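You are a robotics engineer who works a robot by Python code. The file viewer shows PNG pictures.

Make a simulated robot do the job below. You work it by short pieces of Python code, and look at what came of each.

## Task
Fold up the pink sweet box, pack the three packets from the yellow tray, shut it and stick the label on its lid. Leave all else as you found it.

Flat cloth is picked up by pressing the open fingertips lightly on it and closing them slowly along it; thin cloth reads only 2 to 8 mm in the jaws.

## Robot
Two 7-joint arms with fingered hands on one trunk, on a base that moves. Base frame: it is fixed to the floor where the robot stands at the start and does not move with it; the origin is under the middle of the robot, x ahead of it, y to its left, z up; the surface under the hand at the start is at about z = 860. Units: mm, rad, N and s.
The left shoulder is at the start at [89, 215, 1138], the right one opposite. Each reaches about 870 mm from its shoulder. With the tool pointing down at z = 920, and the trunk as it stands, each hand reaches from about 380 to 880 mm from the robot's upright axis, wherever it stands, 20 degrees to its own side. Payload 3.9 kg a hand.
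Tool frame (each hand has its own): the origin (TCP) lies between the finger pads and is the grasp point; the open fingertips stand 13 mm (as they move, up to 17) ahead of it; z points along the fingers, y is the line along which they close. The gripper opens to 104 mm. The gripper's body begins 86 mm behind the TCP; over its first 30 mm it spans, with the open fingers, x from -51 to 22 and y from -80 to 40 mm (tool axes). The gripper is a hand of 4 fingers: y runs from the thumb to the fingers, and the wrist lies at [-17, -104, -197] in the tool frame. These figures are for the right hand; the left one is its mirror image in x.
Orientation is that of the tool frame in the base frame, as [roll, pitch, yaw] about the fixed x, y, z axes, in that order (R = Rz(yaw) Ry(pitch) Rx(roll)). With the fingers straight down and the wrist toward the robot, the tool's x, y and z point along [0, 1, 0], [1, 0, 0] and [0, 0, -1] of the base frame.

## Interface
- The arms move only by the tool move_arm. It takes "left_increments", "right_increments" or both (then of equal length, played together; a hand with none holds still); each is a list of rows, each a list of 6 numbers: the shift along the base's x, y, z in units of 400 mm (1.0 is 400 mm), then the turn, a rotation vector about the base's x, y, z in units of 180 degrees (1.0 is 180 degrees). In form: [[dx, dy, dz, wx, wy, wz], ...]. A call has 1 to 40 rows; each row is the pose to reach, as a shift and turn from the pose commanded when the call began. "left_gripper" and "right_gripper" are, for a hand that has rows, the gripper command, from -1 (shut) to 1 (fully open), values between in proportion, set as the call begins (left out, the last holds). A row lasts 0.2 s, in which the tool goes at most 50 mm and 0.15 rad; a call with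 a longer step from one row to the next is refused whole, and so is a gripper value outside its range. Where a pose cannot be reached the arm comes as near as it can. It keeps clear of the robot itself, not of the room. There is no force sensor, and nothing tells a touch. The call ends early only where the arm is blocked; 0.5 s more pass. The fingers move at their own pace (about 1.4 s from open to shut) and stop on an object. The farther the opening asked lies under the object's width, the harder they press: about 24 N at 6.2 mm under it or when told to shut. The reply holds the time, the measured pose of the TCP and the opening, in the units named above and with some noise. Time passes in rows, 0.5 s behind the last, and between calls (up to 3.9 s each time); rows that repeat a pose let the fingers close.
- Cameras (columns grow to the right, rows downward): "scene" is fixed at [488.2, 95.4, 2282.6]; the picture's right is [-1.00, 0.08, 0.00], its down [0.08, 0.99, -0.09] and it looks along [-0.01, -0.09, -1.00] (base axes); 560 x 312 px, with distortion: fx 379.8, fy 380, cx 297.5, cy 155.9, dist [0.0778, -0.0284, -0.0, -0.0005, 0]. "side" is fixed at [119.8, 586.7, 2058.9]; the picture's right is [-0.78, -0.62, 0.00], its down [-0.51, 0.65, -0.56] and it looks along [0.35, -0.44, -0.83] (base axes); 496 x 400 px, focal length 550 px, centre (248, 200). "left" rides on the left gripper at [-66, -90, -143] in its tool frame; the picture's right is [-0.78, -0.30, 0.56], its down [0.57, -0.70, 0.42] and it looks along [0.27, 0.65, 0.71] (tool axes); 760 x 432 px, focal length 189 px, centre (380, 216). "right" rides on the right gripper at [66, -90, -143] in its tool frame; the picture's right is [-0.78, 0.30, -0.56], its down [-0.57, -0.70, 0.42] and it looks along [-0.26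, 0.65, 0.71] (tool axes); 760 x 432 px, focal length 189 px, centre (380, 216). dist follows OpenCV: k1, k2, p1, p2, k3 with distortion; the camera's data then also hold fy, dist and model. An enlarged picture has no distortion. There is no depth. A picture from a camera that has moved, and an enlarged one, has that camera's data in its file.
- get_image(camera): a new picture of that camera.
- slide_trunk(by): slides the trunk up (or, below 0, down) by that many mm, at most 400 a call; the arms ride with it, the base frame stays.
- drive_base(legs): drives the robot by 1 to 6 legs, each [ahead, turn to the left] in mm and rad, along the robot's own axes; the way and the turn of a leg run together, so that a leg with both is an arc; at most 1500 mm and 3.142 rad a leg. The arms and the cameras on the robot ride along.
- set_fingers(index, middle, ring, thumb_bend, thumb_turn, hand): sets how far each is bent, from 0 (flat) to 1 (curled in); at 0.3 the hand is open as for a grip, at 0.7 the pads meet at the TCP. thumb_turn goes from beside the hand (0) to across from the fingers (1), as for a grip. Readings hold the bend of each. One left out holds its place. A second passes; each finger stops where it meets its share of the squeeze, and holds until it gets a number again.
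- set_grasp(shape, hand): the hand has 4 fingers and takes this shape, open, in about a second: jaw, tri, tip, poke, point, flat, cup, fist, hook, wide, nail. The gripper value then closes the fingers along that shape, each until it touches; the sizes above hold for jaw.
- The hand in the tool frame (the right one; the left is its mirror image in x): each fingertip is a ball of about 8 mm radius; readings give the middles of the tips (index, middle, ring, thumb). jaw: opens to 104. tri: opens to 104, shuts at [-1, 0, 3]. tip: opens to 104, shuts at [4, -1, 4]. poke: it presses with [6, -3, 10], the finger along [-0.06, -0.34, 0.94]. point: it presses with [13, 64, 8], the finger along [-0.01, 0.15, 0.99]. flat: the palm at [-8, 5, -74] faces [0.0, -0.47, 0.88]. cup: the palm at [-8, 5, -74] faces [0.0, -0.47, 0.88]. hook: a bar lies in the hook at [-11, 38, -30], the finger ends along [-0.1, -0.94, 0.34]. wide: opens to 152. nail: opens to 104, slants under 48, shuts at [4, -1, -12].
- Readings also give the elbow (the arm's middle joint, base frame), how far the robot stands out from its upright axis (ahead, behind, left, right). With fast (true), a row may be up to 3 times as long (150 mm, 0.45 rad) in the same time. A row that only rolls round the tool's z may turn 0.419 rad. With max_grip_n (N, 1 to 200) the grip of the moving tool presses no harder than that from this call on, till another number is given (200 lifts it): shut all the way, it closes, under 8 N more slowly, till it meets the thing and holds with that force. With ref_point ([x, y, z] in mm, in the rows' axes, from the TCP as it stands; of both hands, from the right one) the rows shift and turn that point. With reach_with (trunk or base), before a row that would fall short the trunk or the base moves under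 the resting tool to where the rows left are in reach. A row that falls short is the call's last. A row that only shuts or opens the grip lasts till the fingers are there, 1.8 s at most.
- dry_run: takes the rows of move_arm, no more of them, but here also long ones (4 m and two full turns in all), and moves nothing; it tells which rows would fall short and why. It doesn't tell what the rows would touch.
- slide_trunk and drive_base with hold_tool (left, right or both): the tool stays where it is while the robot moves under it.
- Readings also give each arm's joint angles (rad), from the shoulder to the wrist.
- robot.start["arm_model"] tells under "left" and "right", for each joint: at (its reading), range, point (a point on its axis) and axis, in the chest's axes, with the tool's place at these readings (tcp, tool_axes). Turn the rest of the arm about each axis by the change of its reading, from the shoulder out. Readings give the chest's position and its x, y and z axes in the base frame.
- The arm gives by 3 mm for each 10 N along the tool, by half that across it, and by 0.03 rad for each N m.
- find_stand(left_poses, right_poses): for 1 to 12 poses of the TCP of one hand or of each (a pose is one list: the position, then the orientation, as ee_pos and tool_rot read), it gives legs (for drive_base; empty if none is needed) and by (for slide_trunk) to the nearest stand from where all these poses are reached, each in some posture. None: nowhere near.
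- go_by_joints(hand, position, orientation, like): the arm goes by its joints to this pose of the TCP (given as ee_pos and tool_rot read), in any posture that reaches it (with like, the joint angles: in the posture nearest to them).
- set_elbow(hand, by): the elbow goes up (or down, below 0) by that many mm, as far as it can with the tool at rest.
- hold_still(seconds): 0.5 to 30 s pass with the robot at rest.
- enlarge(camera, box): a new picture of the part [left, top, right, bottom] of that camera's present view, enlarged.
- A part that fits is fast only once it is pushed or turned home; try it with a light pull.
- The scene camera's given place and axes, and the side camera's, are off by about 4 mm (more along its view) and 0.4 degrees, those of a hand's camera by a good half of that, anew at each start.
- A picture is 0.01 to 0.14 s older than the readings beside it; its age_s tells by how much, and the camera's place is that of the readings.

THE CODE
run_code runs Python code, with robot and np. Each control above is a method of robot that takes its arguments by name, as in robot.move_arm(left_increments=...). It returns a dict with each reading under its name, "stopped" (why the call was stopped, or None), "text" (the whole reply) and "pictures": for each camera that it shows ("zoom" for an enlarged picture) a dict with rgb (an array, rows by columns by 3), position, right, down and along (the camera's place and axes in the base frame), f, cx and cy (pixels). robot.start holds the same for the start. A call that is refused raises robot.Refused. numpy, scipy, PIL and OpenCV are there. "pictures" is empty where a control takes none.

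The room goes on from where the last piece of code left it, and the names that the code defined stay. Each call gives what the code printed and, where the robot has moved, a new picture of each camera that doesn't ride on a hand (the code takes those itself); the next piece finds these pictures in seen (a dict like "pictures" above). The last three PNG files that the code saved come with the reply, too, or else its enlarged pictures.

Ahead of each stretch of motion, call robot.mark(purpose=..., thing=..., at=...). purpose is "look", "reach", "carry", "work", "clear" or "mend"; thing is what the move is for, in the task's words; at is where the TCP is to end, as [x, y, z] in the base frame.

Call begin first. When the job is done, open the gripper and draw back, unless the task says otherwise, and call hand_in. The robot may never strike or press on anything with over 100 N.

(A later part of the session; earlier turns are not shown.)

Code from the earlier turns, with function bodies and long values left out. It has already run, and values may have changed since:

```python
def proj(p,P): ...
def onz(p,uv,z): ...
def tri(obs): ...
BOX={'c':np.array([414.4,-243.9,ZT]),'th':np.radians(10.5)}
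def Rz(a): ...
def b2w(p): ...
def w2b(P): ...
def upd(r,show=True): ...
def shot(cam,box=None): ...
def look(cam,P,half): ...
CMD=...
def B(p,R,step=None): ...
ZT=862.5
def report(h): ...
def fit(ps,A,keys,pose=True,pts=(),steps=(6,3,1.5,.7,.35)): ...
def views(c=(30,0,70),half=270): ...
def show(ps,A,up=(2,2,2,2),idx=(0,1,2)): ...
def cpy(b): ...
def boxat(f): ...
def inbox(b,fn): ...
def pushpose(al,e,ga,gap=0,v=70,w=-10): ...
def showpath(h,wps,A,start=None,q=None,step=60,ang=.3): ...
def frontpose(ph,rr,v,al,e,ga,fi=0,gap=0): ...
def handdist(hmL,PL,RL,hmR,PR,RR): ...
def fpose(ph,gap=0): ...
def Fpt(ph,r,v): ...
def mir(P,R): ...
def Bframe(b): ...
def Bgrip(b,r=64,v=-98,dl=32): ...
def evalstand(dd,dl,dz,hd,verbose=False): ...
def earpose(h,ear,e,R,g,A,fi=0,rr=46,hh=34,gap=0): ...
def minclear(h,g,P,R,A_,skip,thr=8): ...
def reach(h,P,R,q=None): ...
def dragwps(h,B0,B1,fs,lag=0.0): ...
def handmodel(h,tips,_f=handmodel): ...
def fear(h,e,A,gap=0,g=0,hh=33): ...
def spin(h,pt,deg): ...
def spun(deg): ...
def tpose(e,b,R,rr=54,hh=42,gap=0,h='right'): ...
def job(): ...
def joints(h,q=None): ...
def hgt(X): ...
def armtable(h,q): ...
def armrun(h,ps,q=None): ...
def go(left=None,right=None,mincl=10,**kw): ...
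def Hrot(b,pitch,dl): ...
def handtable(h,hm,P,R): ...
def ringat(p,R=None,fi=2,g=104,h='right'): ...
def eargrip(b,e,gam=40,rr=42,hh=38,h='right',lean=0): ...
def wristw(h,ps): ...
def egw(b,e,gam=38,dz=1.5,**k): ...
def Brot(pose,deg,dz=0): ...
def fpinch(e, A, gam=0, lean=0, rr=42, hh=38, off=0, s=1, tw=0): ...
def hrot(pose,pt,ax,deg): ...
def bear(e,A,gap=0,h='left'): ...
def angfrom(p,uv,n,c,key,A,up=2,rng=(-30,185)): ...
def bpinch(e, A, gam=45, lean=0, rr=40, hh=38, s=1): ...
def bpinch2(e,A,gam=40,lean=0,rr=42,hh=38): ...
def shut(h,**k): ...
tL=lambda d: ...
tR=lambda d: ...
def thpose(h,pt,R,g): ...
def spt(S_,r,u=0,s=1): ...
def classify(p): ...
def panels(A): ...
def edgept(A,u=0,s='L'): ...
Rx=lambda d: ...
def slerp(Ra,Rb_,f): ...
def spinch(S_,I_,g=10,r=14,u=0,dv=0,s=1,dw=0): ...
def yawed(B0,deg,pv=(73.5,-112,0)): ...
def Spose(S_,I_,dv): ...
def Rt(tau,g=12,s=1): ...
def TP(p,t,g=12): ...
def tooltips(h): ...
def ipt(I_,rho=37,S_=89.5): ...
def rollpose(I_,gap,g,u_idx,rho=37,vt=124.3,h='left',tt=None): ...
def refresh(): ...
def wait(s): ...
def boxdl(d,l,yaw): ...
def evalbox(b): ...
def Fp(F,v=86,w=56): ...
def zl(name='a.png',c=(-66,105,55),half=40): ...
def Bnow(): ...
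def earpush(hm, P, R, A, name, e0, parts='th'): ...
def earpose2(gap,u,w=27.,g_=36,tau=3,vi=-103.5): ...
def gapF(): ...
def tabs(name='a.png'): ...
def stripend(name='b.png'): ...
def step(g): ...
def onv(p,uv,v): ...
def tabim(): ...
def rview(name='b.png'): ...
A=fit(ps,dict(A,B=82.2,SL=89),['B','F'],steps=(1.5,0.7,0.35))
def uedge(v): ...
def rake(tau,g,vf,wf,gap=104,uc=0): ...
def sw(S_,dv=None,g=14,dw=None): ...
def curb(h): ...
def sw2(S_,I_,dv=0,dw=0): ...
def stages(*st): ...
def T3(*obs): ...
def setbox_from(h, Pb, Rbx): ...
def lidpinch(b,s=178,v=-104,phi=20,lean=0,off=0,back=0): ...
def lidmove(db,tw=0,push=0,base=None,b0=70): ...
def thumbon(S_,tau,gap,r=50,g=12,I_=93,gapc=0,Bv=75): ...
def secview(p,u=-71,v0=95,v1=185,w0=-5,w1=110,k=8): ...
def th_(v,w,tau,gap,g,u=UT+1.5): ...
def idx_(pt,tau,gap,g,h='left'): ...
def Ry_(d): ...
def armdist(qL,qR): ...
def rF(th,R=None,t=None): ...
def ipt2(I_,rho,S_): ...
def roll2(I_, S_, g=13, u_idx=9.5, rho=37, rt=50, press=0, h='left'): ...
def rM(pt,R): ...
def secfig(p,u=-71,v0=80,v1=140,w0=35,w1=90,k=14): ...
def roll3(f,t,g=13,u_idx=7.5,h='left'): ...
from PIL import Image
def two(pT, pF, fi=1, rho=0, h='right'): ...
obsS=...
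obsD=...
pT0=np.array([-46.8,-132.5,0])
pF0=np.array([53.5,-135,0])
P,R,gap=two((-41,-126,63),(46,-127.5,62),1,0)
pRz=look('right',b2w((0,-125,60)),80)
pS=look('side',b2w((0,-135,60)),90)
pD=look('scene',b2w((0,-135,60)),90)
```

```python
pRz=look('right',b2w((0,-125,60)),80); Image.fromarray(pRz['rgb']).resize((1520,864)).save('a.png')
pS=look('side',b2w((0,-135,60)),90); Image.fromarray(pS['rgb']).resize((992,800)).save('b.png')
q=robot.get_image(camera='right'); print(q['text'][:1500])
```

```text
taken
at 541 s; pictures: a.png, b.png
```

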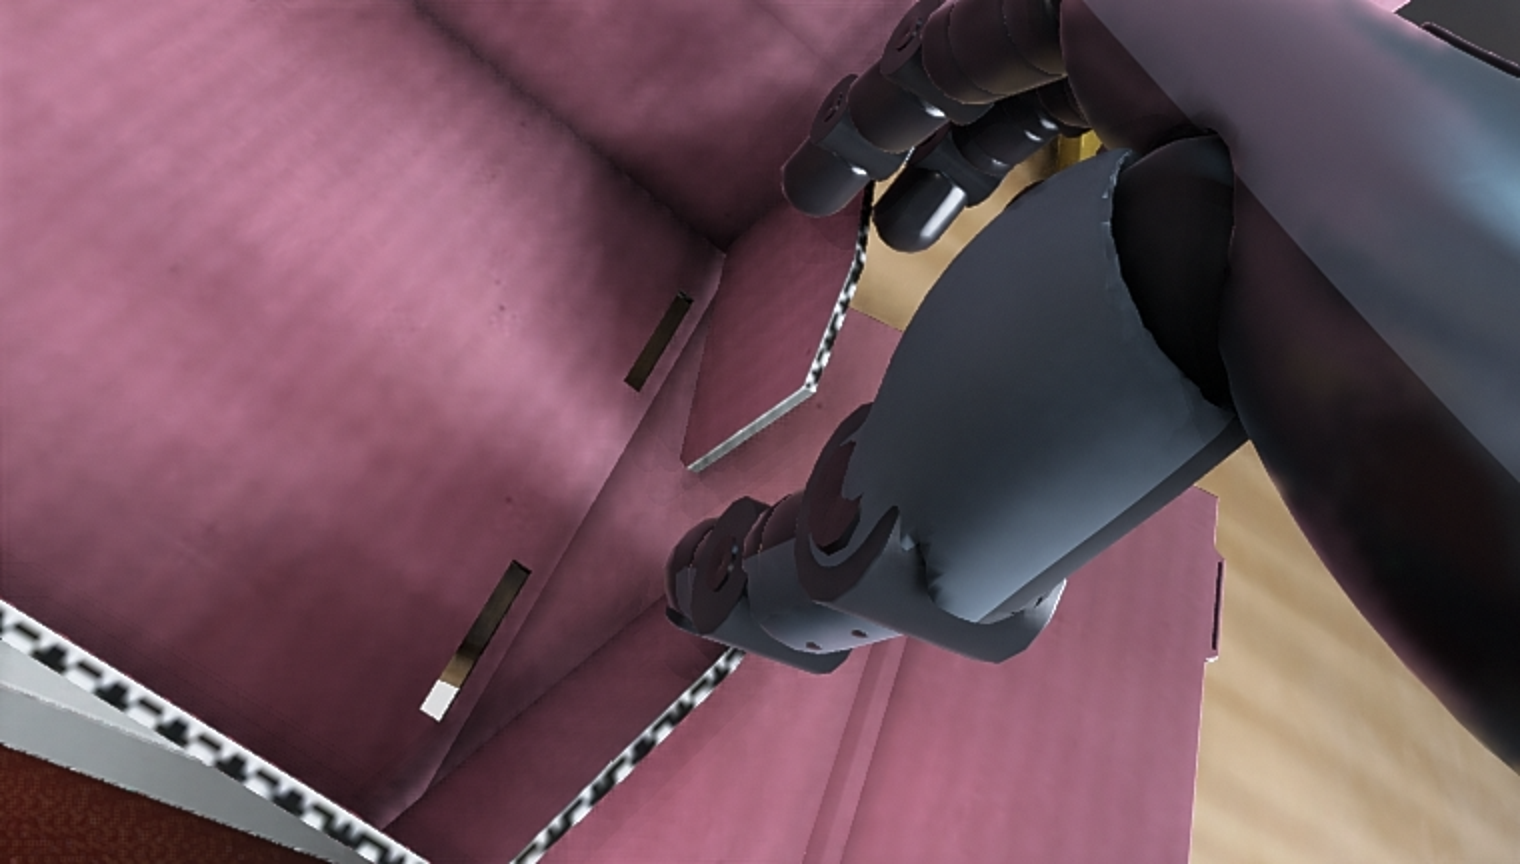

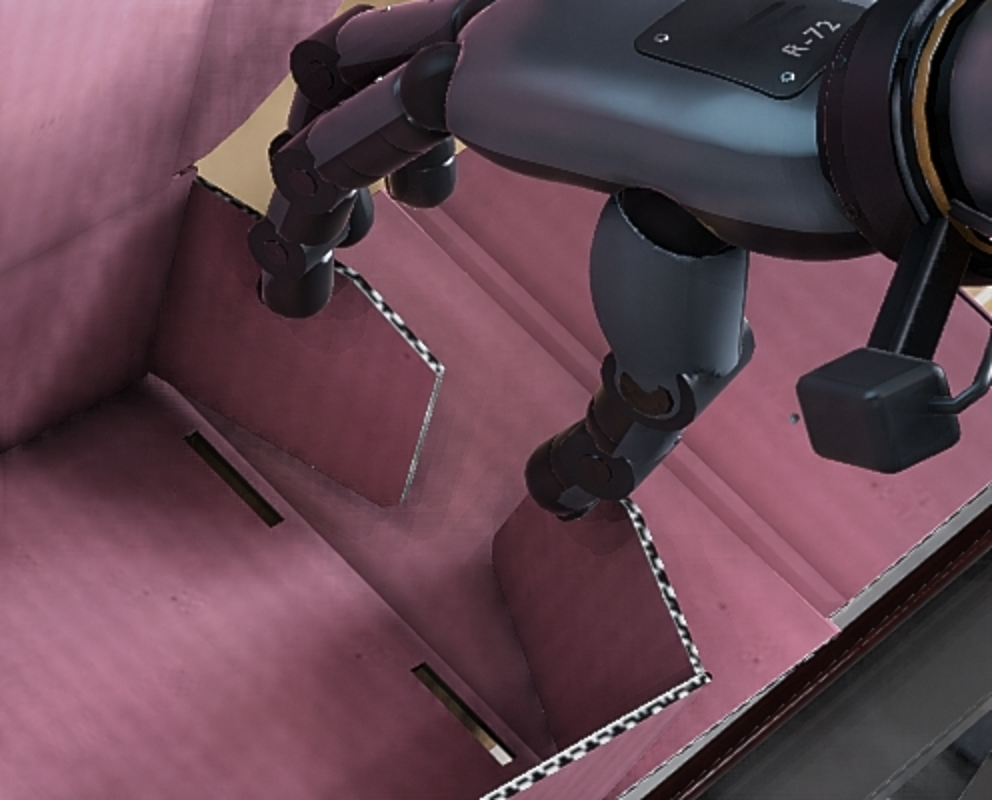

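```python
robot.mark(purpose='work',thing='left inner wall of the box',at=b2w((14,95,38)).tolist())
for f,t in (((75.5,44),(121,38)),((64.5,39.5),(121,31))):
    P,R,gap=roll3(f,t)[:3]; P0,R0=curb('left'); print(P.round(1),gap)
    r=go(left=[B(P0+[0,0,1],R0),B((P+P0)/2,slerp(R0,R,0.5)),B(P,R)],lg=gap)
upd(robot.hold_still(seconds=0.5),False); report('left'); report('right')
pRz=shot('right'); Image.fromarray(pRz['rgb']).resize((1520,864)).save('a.png')
pS=look('side',b2w((0,0,60)),180); Image.fromarray(pS['rgb']).resize((992,800)).save('b.png')
p=look('scene',b2w((10,80,50)),110); Image.fromarray(p['rgb']).resize((1120,624)).save('c.png')
```

```text
[14.8 98.7 45.4] 29.0
left arm over table 131 margin 0.71
t 542.4 rows 3
left tcp [ 10.7 100.5  46. ] err [-4.1  1.8  0.6] [ 0.1 -0.1  0.2] gap 30.9 tips [[2.6, 74.6, 45.0], [22.4, 77.2, 48.6], [40.5, 81.9, 57.4], [11.9, 119.6, 39.8]] q [ 0.64  0.68 -0.6   1.48  1.71 -1.3  -1.48]
[15.3 93.4 39.7] 40.5
left arm over table 125 margin 0.71
t 544.3 rows 3
left tcp [13.  95.1 39.2] err [-2.3  1.7 -0.5] [0.  0.2 0.1] gap 39.6 tips [[5.2, 66.5, 39.6], [24.5, 70.1, 43.1], [44.1, 73.2, 51.5], [13.7, 121.4, 30.8]] q [ 0.65  0.65 -0.61  1.45  1.7  -1.29 -1.5 ]
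left tcp [12.8 94.6 39.6] err [-2.5  1.2 -0.1] [0.  0.1 0.1] gap 38.0 tips [[5.0, 66.0, 39.9], [24.4, 70.2, 44.9], [43.0, 75.1, 51.1], [14.0, 121.4, 30.1]] q [ 0.65  0.65 -0.61  1.45  1.7  -1.29 -1.49]
right tcp [   1.  -121.4   75.1] err [-1.3  0.1  9.2] [ 0.3 -1.5 -0.6] gap 69.1 tips [[41.5, -106.4, 72.9], [45.5, -128.5, 73.3], [46.3, -149.7, 77.3], [-42.4, -125.2, 70.4]] q [ 0.18  0.51 -0.8   2.16 -0.15 -1.63  1.18]
at 545 s; pictures: scene, side, a.png, b.png, c.png
```

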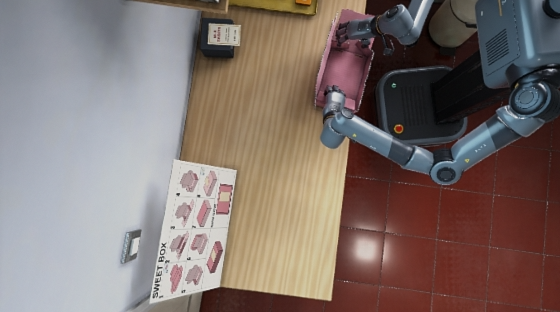

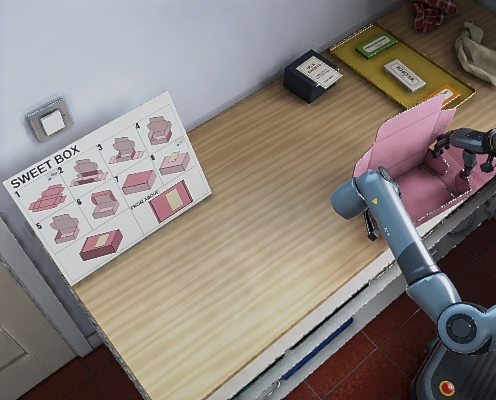

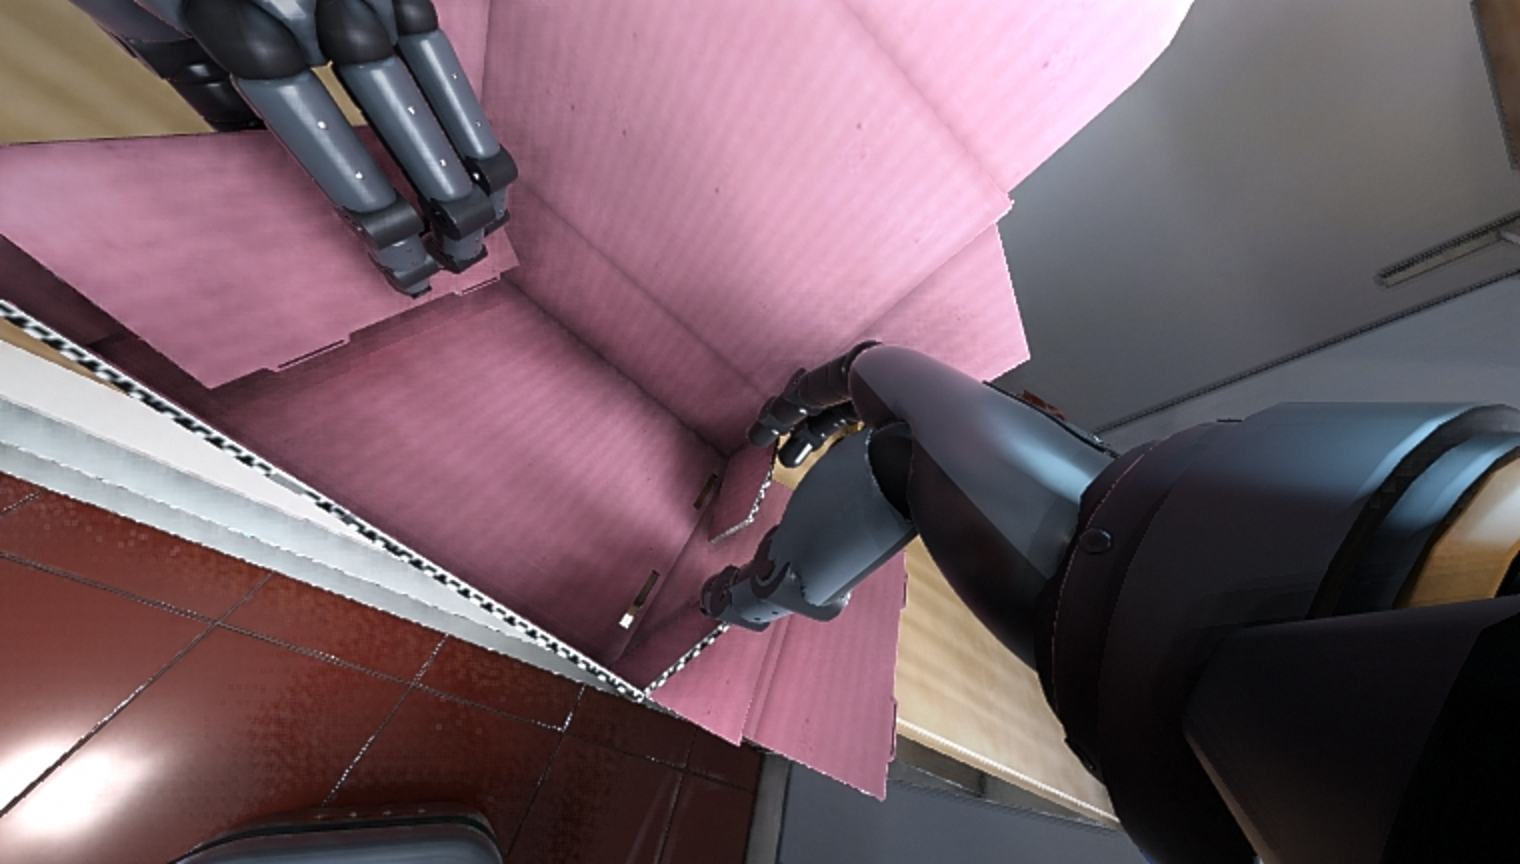

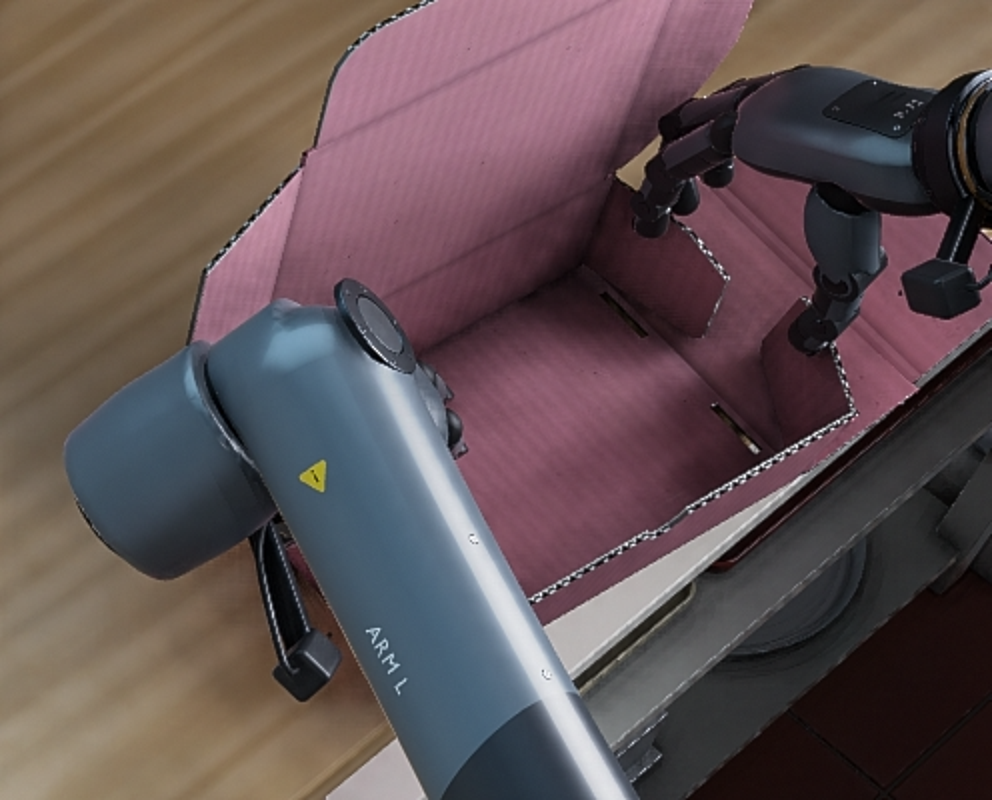

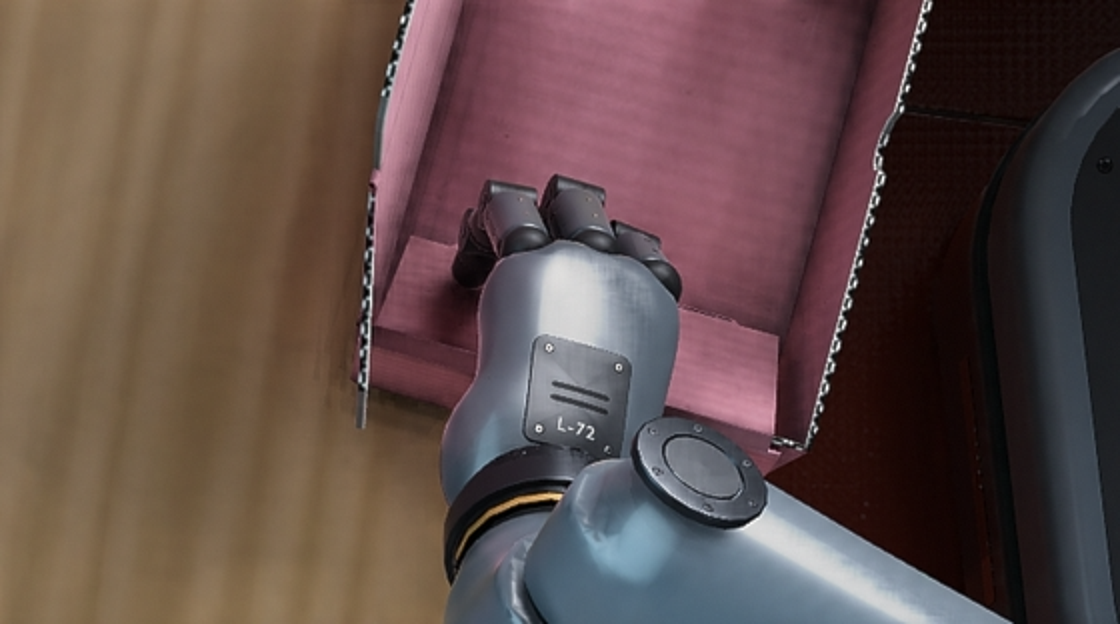

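```python
robot.mark(purpose='work',thing='right front ear and front wall of the box',at=b2w((3,-122,74)).tolist())
pF=(46,-127.5,62)
W=[two(t,pF,1,0) for t in ((-43,-125,76),(-47.5,-133.5,75),(-47.5,-133.3,62))]
print([w[2] for w in W])
r=go(right=[B(*W[0][:2]),B(*W[1][:2]),B(*W[2][:2],4)],rg=W[2][2])
pS=look('side',b2w((0,-135,60)),90); Image.fromarray(pS['rgb']).resize((992,800)).save('b.png')
pRz=look('right',b2w((0,-125,60)),80); Image.fromarray(pRz['rgb']).resize((1520,864)).save('a.png')
```

```text
[73.5, 78.0, 77.0]
Traceback (most recent call last):
  File "code361", line 5, in <module>
    r=go(right=[B(*W[0][:2]),B(*W[1][:2]),B(*W[2][:2],4)],rg=W[2][2])
                ~^^^^^^^^^^^
  File "code26", line 35, in B
    w=W(np.array(p,float),R); return w if step is None else (*w,step)
TypeError: 'list' object is not callable
at 545 s; pictures: none, as the robot has not moved
```

```python
ws=W
def W(p,R): return b2w(np.array(p,float)),Rz(BOX['th'])@R
print(np.round(W(*curb('right'))[0]-CMD['right'][0],3))
r=go(right=[B(*ws[0][:2]),B(*ws[1][:2]),B(*ws[2][:2],4)],rg=ws[2][2])
pS=look('side',b2w((0,-135,60)),90); Image.fromarray(pS['rgb']).resize((992,800)).save('b.png')
pRz=look('right',b2w((0,-125,60)),80); Image.fromarray(pRz['rgb']).resize((1520,864)).save('a.png')
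```

```text
[0. 0. 0.]
right arm over table 244 margin 0.29
t 546.4 rows 5
right tcp [   0.2 -126.    76.4] err [ 1.7 -0.9 11.1] [ 0.1 -0.1 -0.2] gap 79.0 tips [[41.8, -108.1, 73.9], [55.8, -127.3, 75.2], [51.3, -151.7, 78.2], [-40.7, -137.1, 71.9]] q [ 0.17  0.55 -0.78  2.2  -0.1  -1.6   1.12]
at 547 s; pictures: scene, side, b.png, a.png
```

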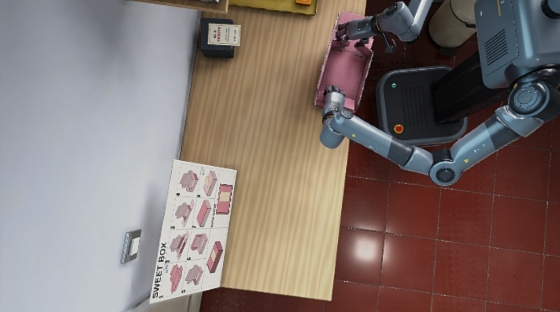

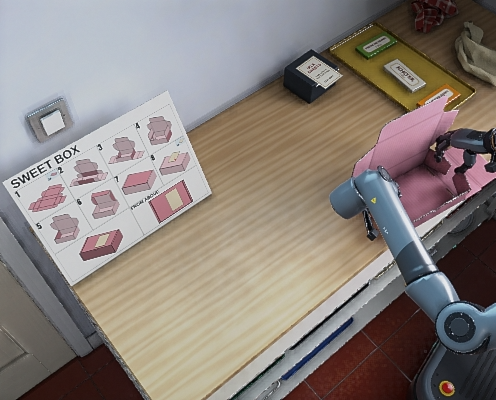

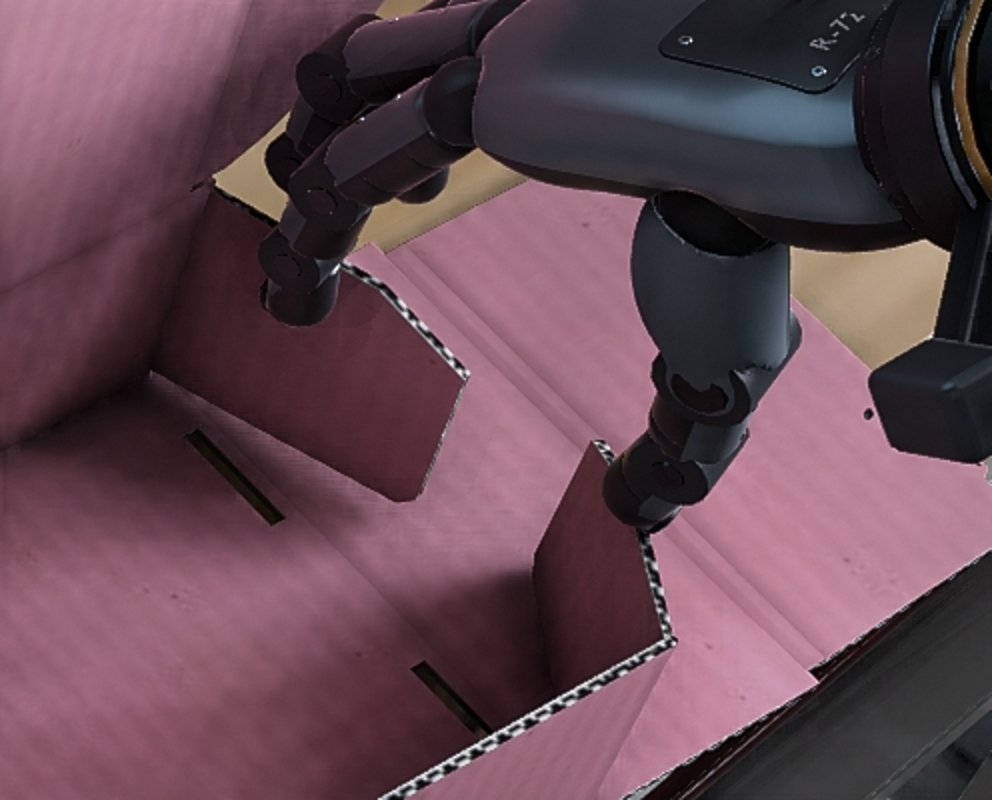

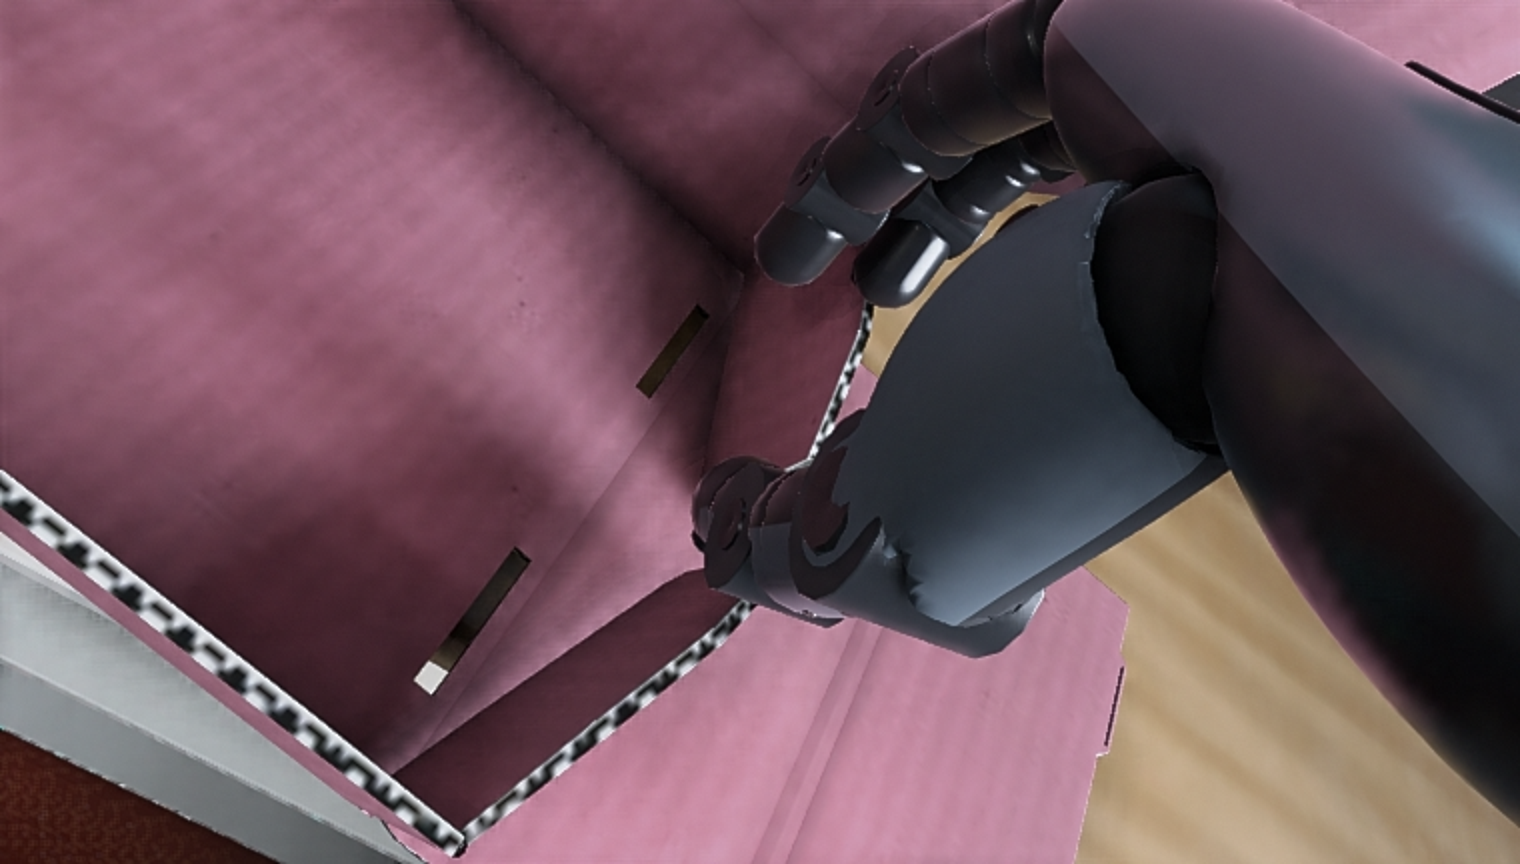

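```python
ps=views((0,0,50),200)
A.update(B=89,F=90,SR=2,eFR=55,eBR=70,IL=140,SL=89.5)
A1=fit(ps,dict(A),['B','F','IL'],pose=False)
show(ps,A1,idx=(0,3))
p=look('right',b2w((0,100,40)),100); Image.fromarray(p['rgb']).resize((1520,864)).save('c.png')
```

```text
{'B': 87.1, 'lid': 1, 'wL': 12, 'wR': 2.0, 'tuck': 0, 'SL': 89.5, 'SR': 2, 'F': 84.4, 'eFL': 88, 'eFR': 55, 'eBR': 70, 'eBL': 88, 'IL': 183.5, 'roll': 0, 'pitch': 0.0, 'IR': 4, 'rollL': 0} shift [0. 0. 0.] dth 0.0 edge u -57.4
at 548 s; pictures: a.png, b.png, c.png
```

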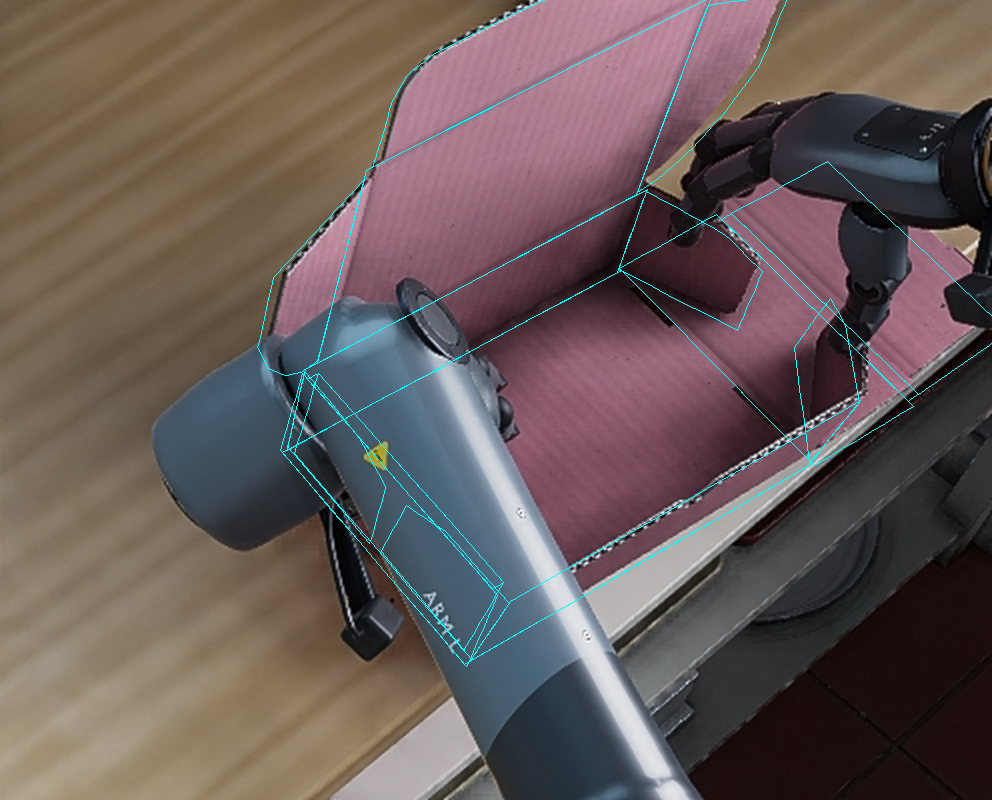

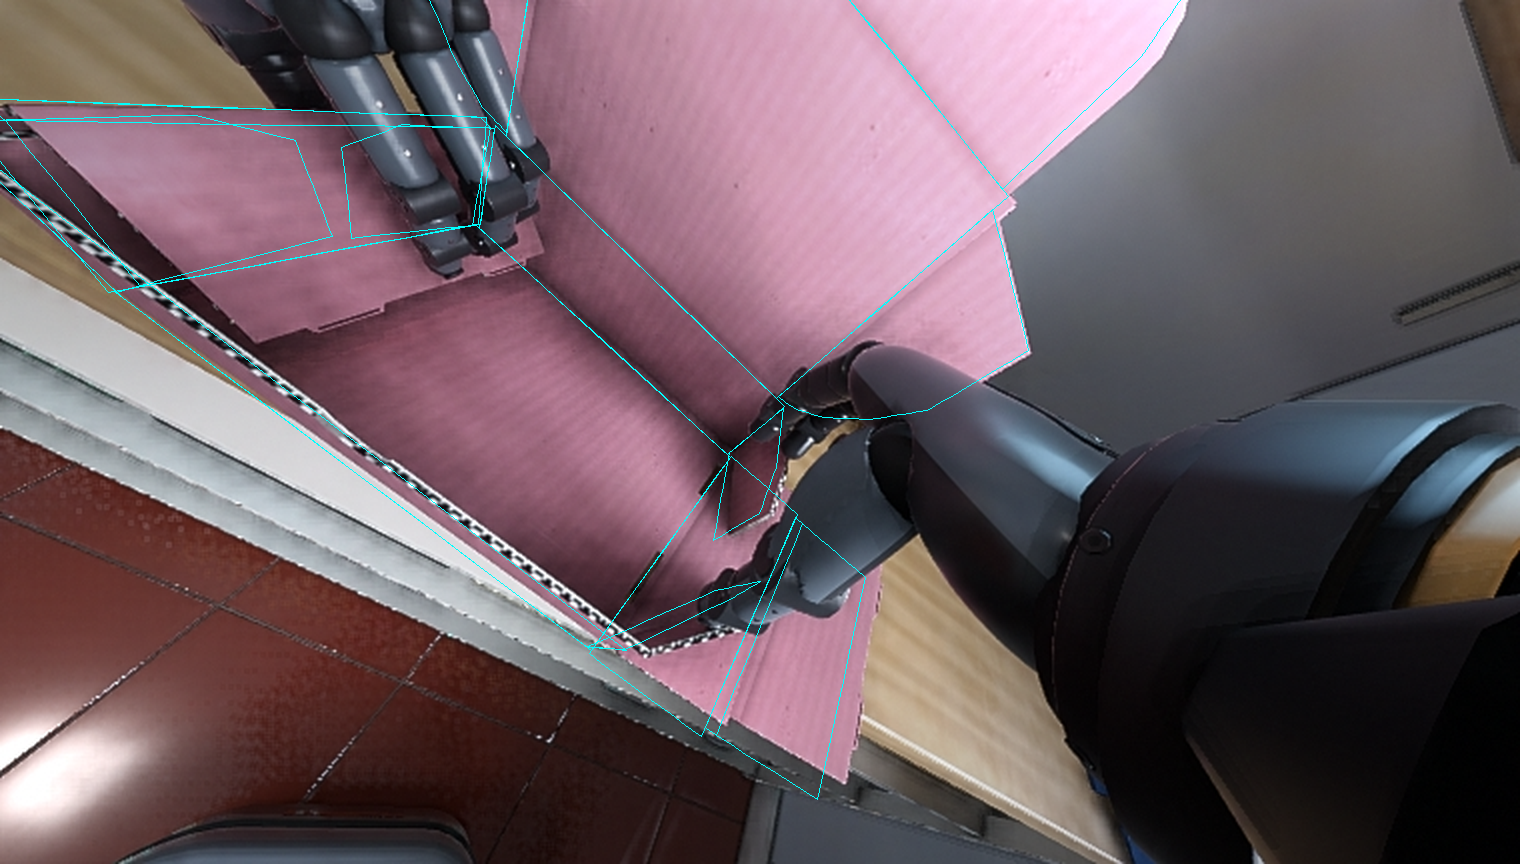

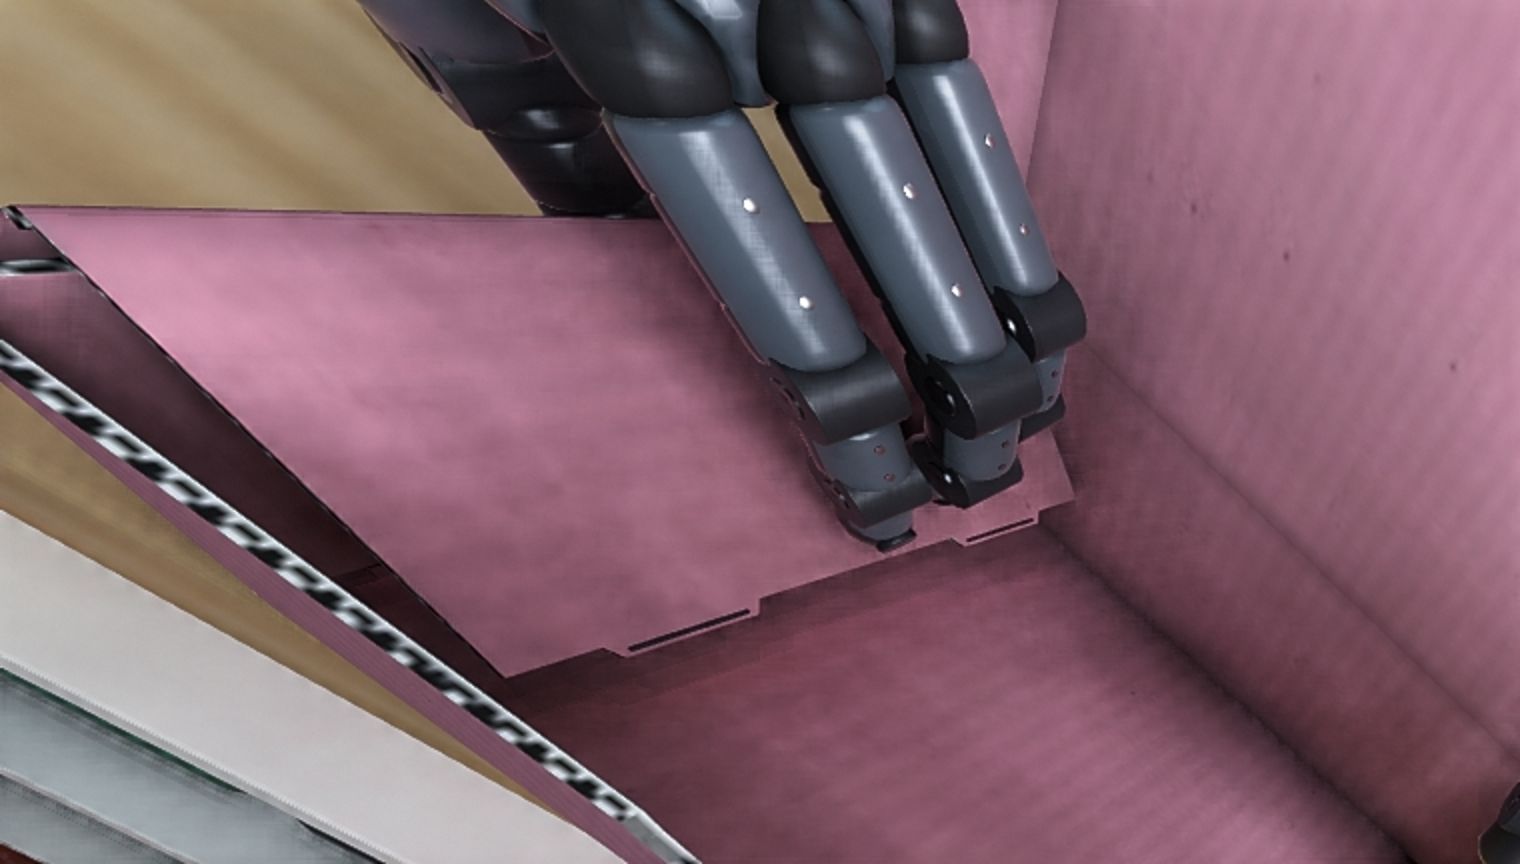

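```python
robot.mark(purpose='work',thing='left inner wall of the box',at=b2w((14,109,28)).tolist())
def lroll(f,t,under=1.5,n=2):
    P,R,gap,tau=roll3(f,t); P0,R0=curb('left'); print(P.round(1),gap,tau)
    return go(left=[B(P0+(P-P0)*k/(n+1),slerp(R0,R,k/(n+1))) for k in ([0.3]+list(range(2,n+2)))],lg=max(gap-under,0))
r=lroll((73.6,31.8),(121,29.5)); r=lroll((82.7,25),(121,29))
p=look('right',b2w((0,100,35)),100); Image.fromarray(p['rgb']).resize((1520,864)).save('c.png'); report('right')
```

```text
[14.9 97.4 35.1] 30.5 7.1
left arm over table 125 margin 0.73
t 549.6 rows 3
left tcp [14.1 98.6 35.4] err [-0.8  1.2  0.2] [-0.2 -0.2 -0.1] gap 26.0 tips [[6.6, 76.3, 31.5], [25.6, 78.2, 37.6], [43.3, 81.3, 44.5], [14.5, 117.9, 30.8]] q [ 0.67  0.68 -0.67  1.5   1.64 -1.26 -1.45]
[ 14.4 101.3  31.4] 21.5 -1.1
left arm over table 132 margin 0.76
t 550.8 rows 3
left tcp [ 14.2 100.3  33.3] err [-0.2 -0.9  2. ] [-0.8 -0.2 -0.1] gap 21.6 tips [[6.0, 81.1, 27.4], [26.6, 82.4, 32.3], [44.2, 85.0, 40.0], [14.2, 118.3, 31.3]] q [ 0.69  0.7  -0.73  1.57  1.51 -1.24 -1.35]
right tcp [  -0.2 -124.3   72.5] err [1.3 0.8 7.3] [ 0.4 -1.8 -0. ] gap 79.1 tips [[43.1, -105.0, 70.8], [49.4, -126.7, 70.9], [50.9, -149.8, 75.6], [-46.8, -132.3, 66.1]] q [ 0.16  0.56 -0.8   2.2  -0.14 -1.57  1.13]
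at 551 s; pictures: scene, side, c.png
```

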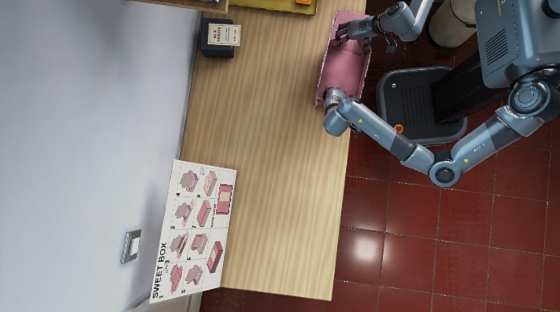

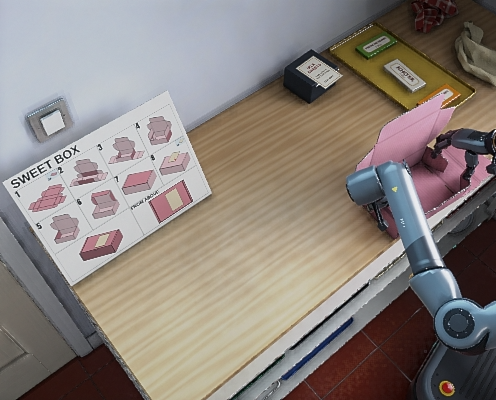

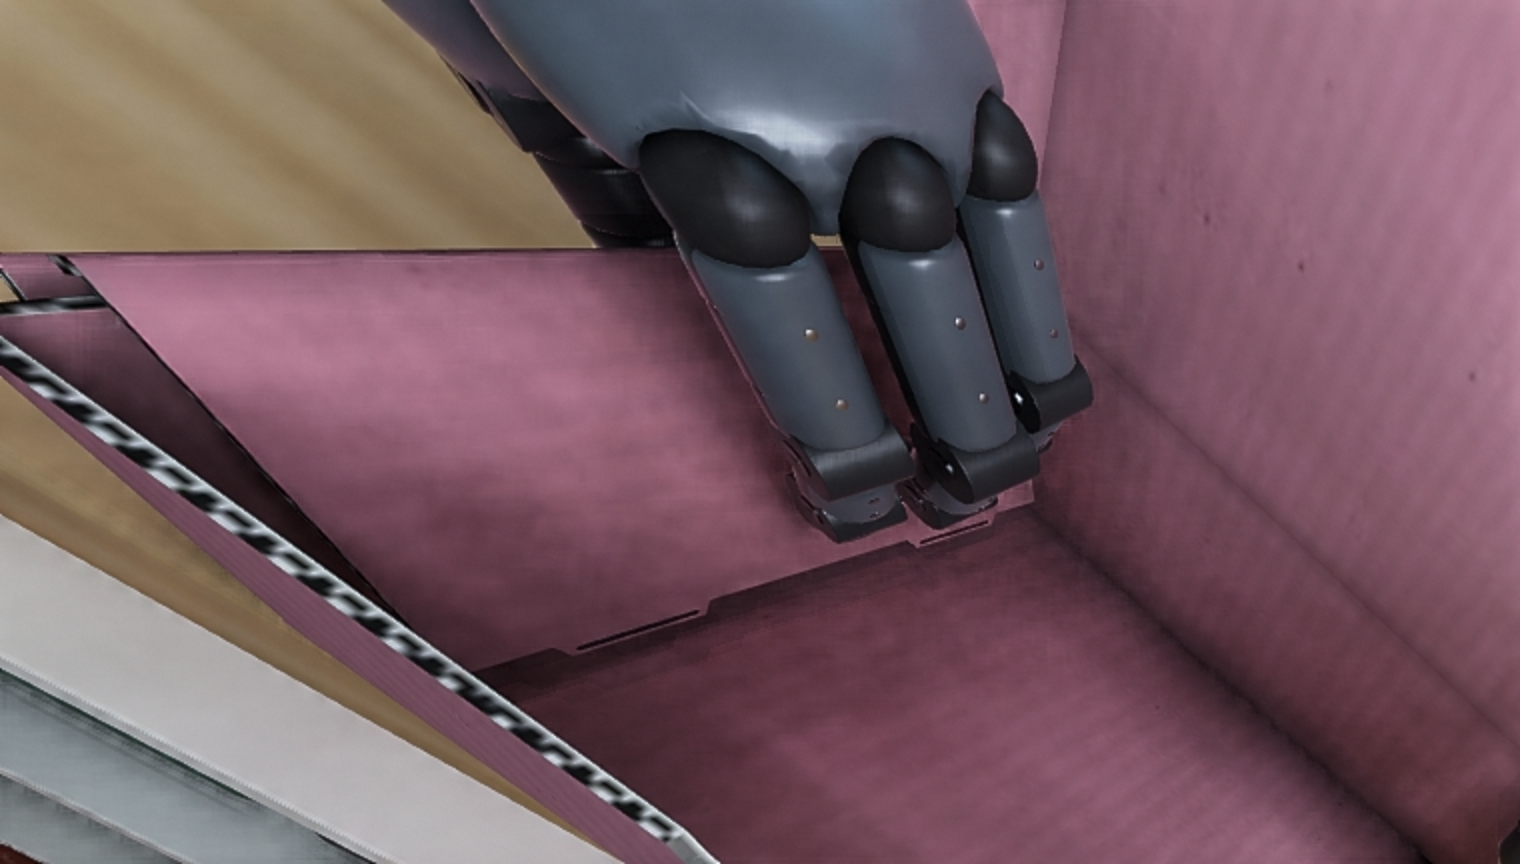

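```python
pS=look('side',b2w((0,-135,60)),90); Image.fromarray(pS['rgb']).resize((992,800)).save('b.png')
pRz=look('right',b2w((0,-125,60)),80); Image.fromarray(pRz['rgb']).resize((1520,864)).save('a.png')
p=look('scene',b2w((0,90,50)),90); Image.fromarray(p['rgb']).resize((1120,624)).save('c.png')
```

```text
at 551 s; pictures: b.png, a.png, c.png
```

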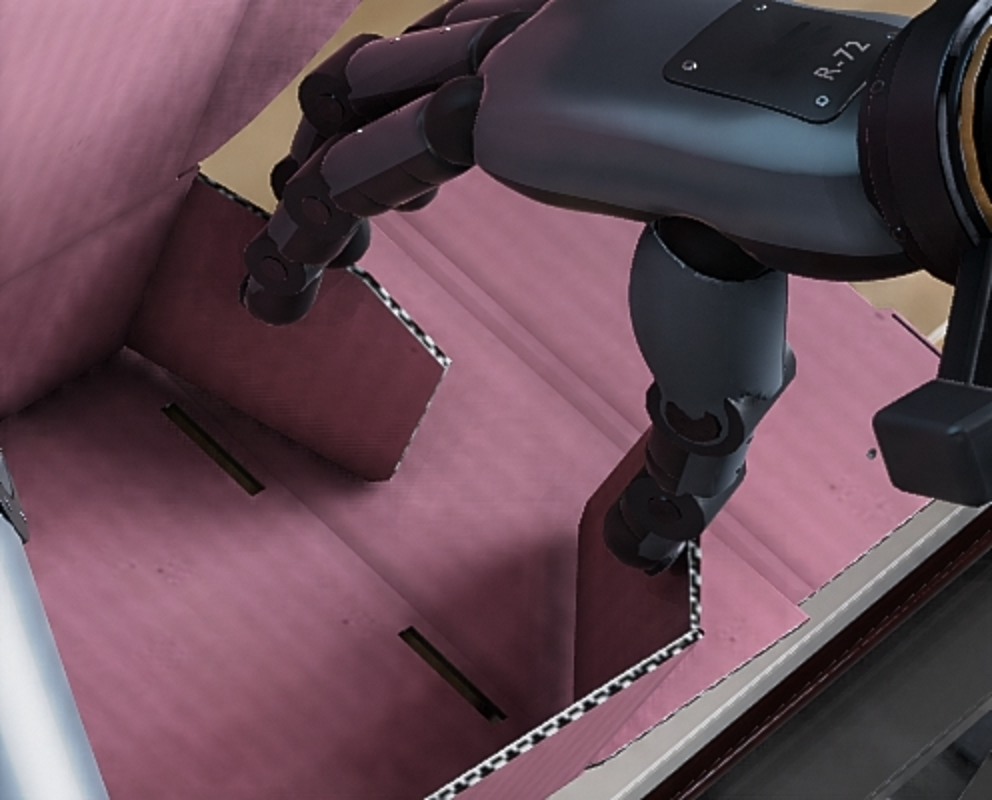

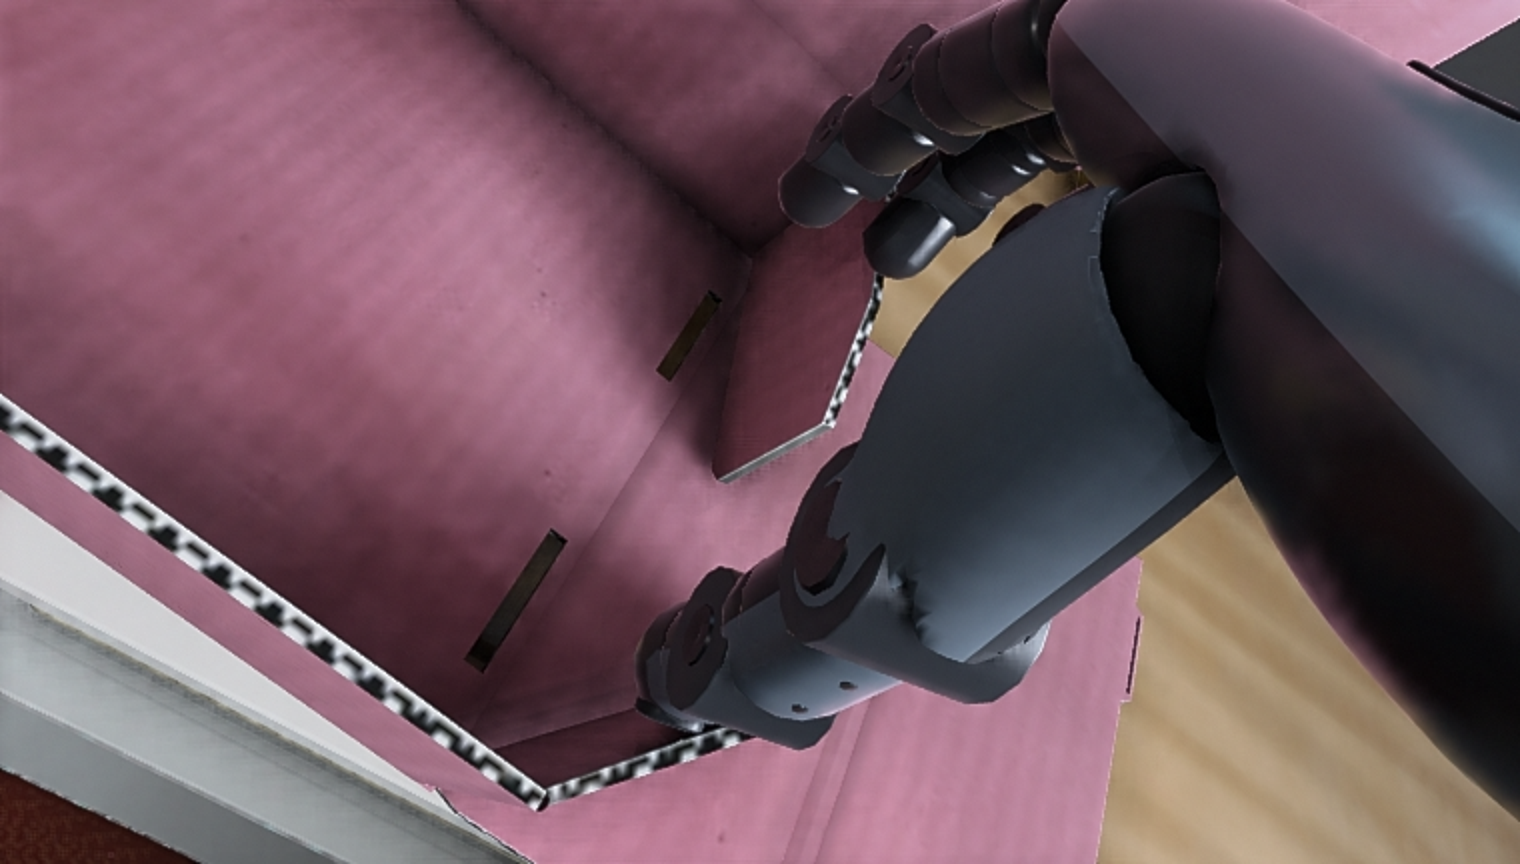

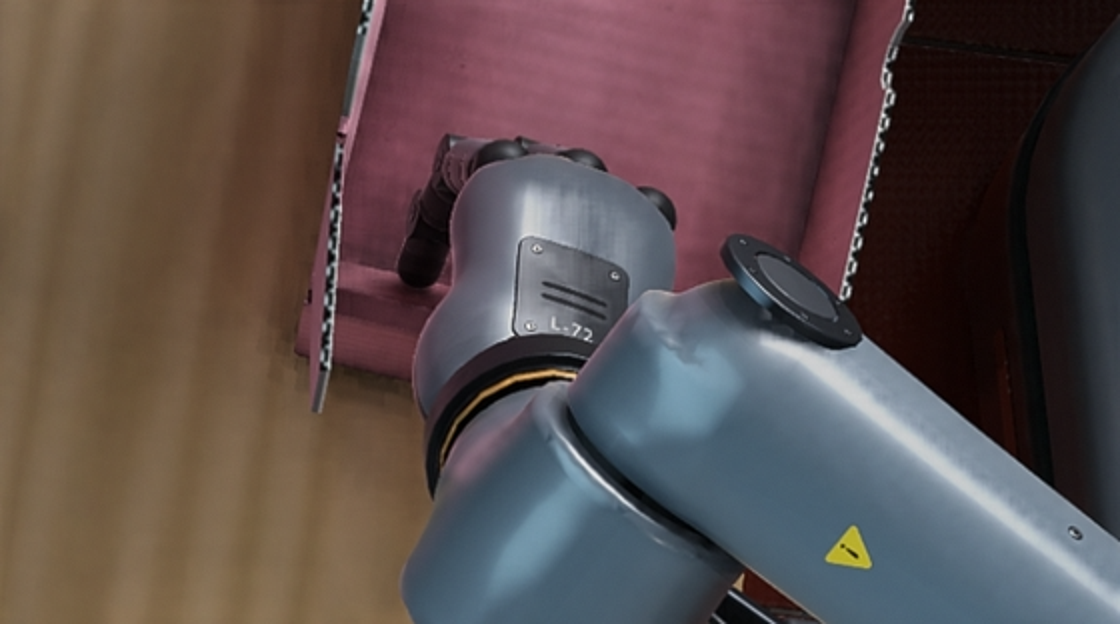

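```python
pD=look('scene',b2w((0,-135,60)),90); Image.fromarray(pD['rgb']).resize((1680,936)).save('c.png')
oS={'slotB1':(168,406),'slotB2':(258,490),'slotF1':(405,631),'slotF2':(499,717),'Froot':(698,634),'Btip':(448,363),'Bbot':(383,481)}
oR={'slotB1':(714,296),'slotB2':(664,376),'slotF1':(560,535),'slotF2':(476,667),'Froot':(543,802),'Btip':(831,426),'Bbot':(723,481)}
for n in oS:
    X,e=tri([(pS,np.array(oS[n])/2),(pRz,np.array(oR[n])/2)]); print(n,w2b(X).round(1),e, w2b(onz(pS,np.array(oS[n])/2,ZT+2)).round(1))
ps=views((0,0,50),200); A.update(B=93,F=88,eFR=40,eBR=68,IL=158); show(ps,A,idx=(0,2))
```

```text
slotB1 [  64.4 -112.7    2.8] [0.22 0.22] [  64.9 -113.4    2. ]
slotB2 [  34.7 -114.3    2.7] [0.06 0.06] [  35.1 -114.9    2. ]
slotF1 [ -13.2 -116.2    2.6] [0.33 0.33] [ -13.3 -116.5    2. ]
slotF2 [ -42.9 -117.9    2.5] [0.2 0.2] [ -42.6 -118.3    2. ]
Froot [ -71.3 -122.4   66.7] [0.24 0.24] [ -48.9 -173.9    2. ]
Btip [  19.4 -139.9   51.3] [0.09 0.09] [  40.3 -179.2    2. ]
Bbot [  21.4 -140.3    4.8] [0.69 0.69] [  21.9 -141.8    2. ]
at 551 s; pictures: c.png, a.png, b.png
```

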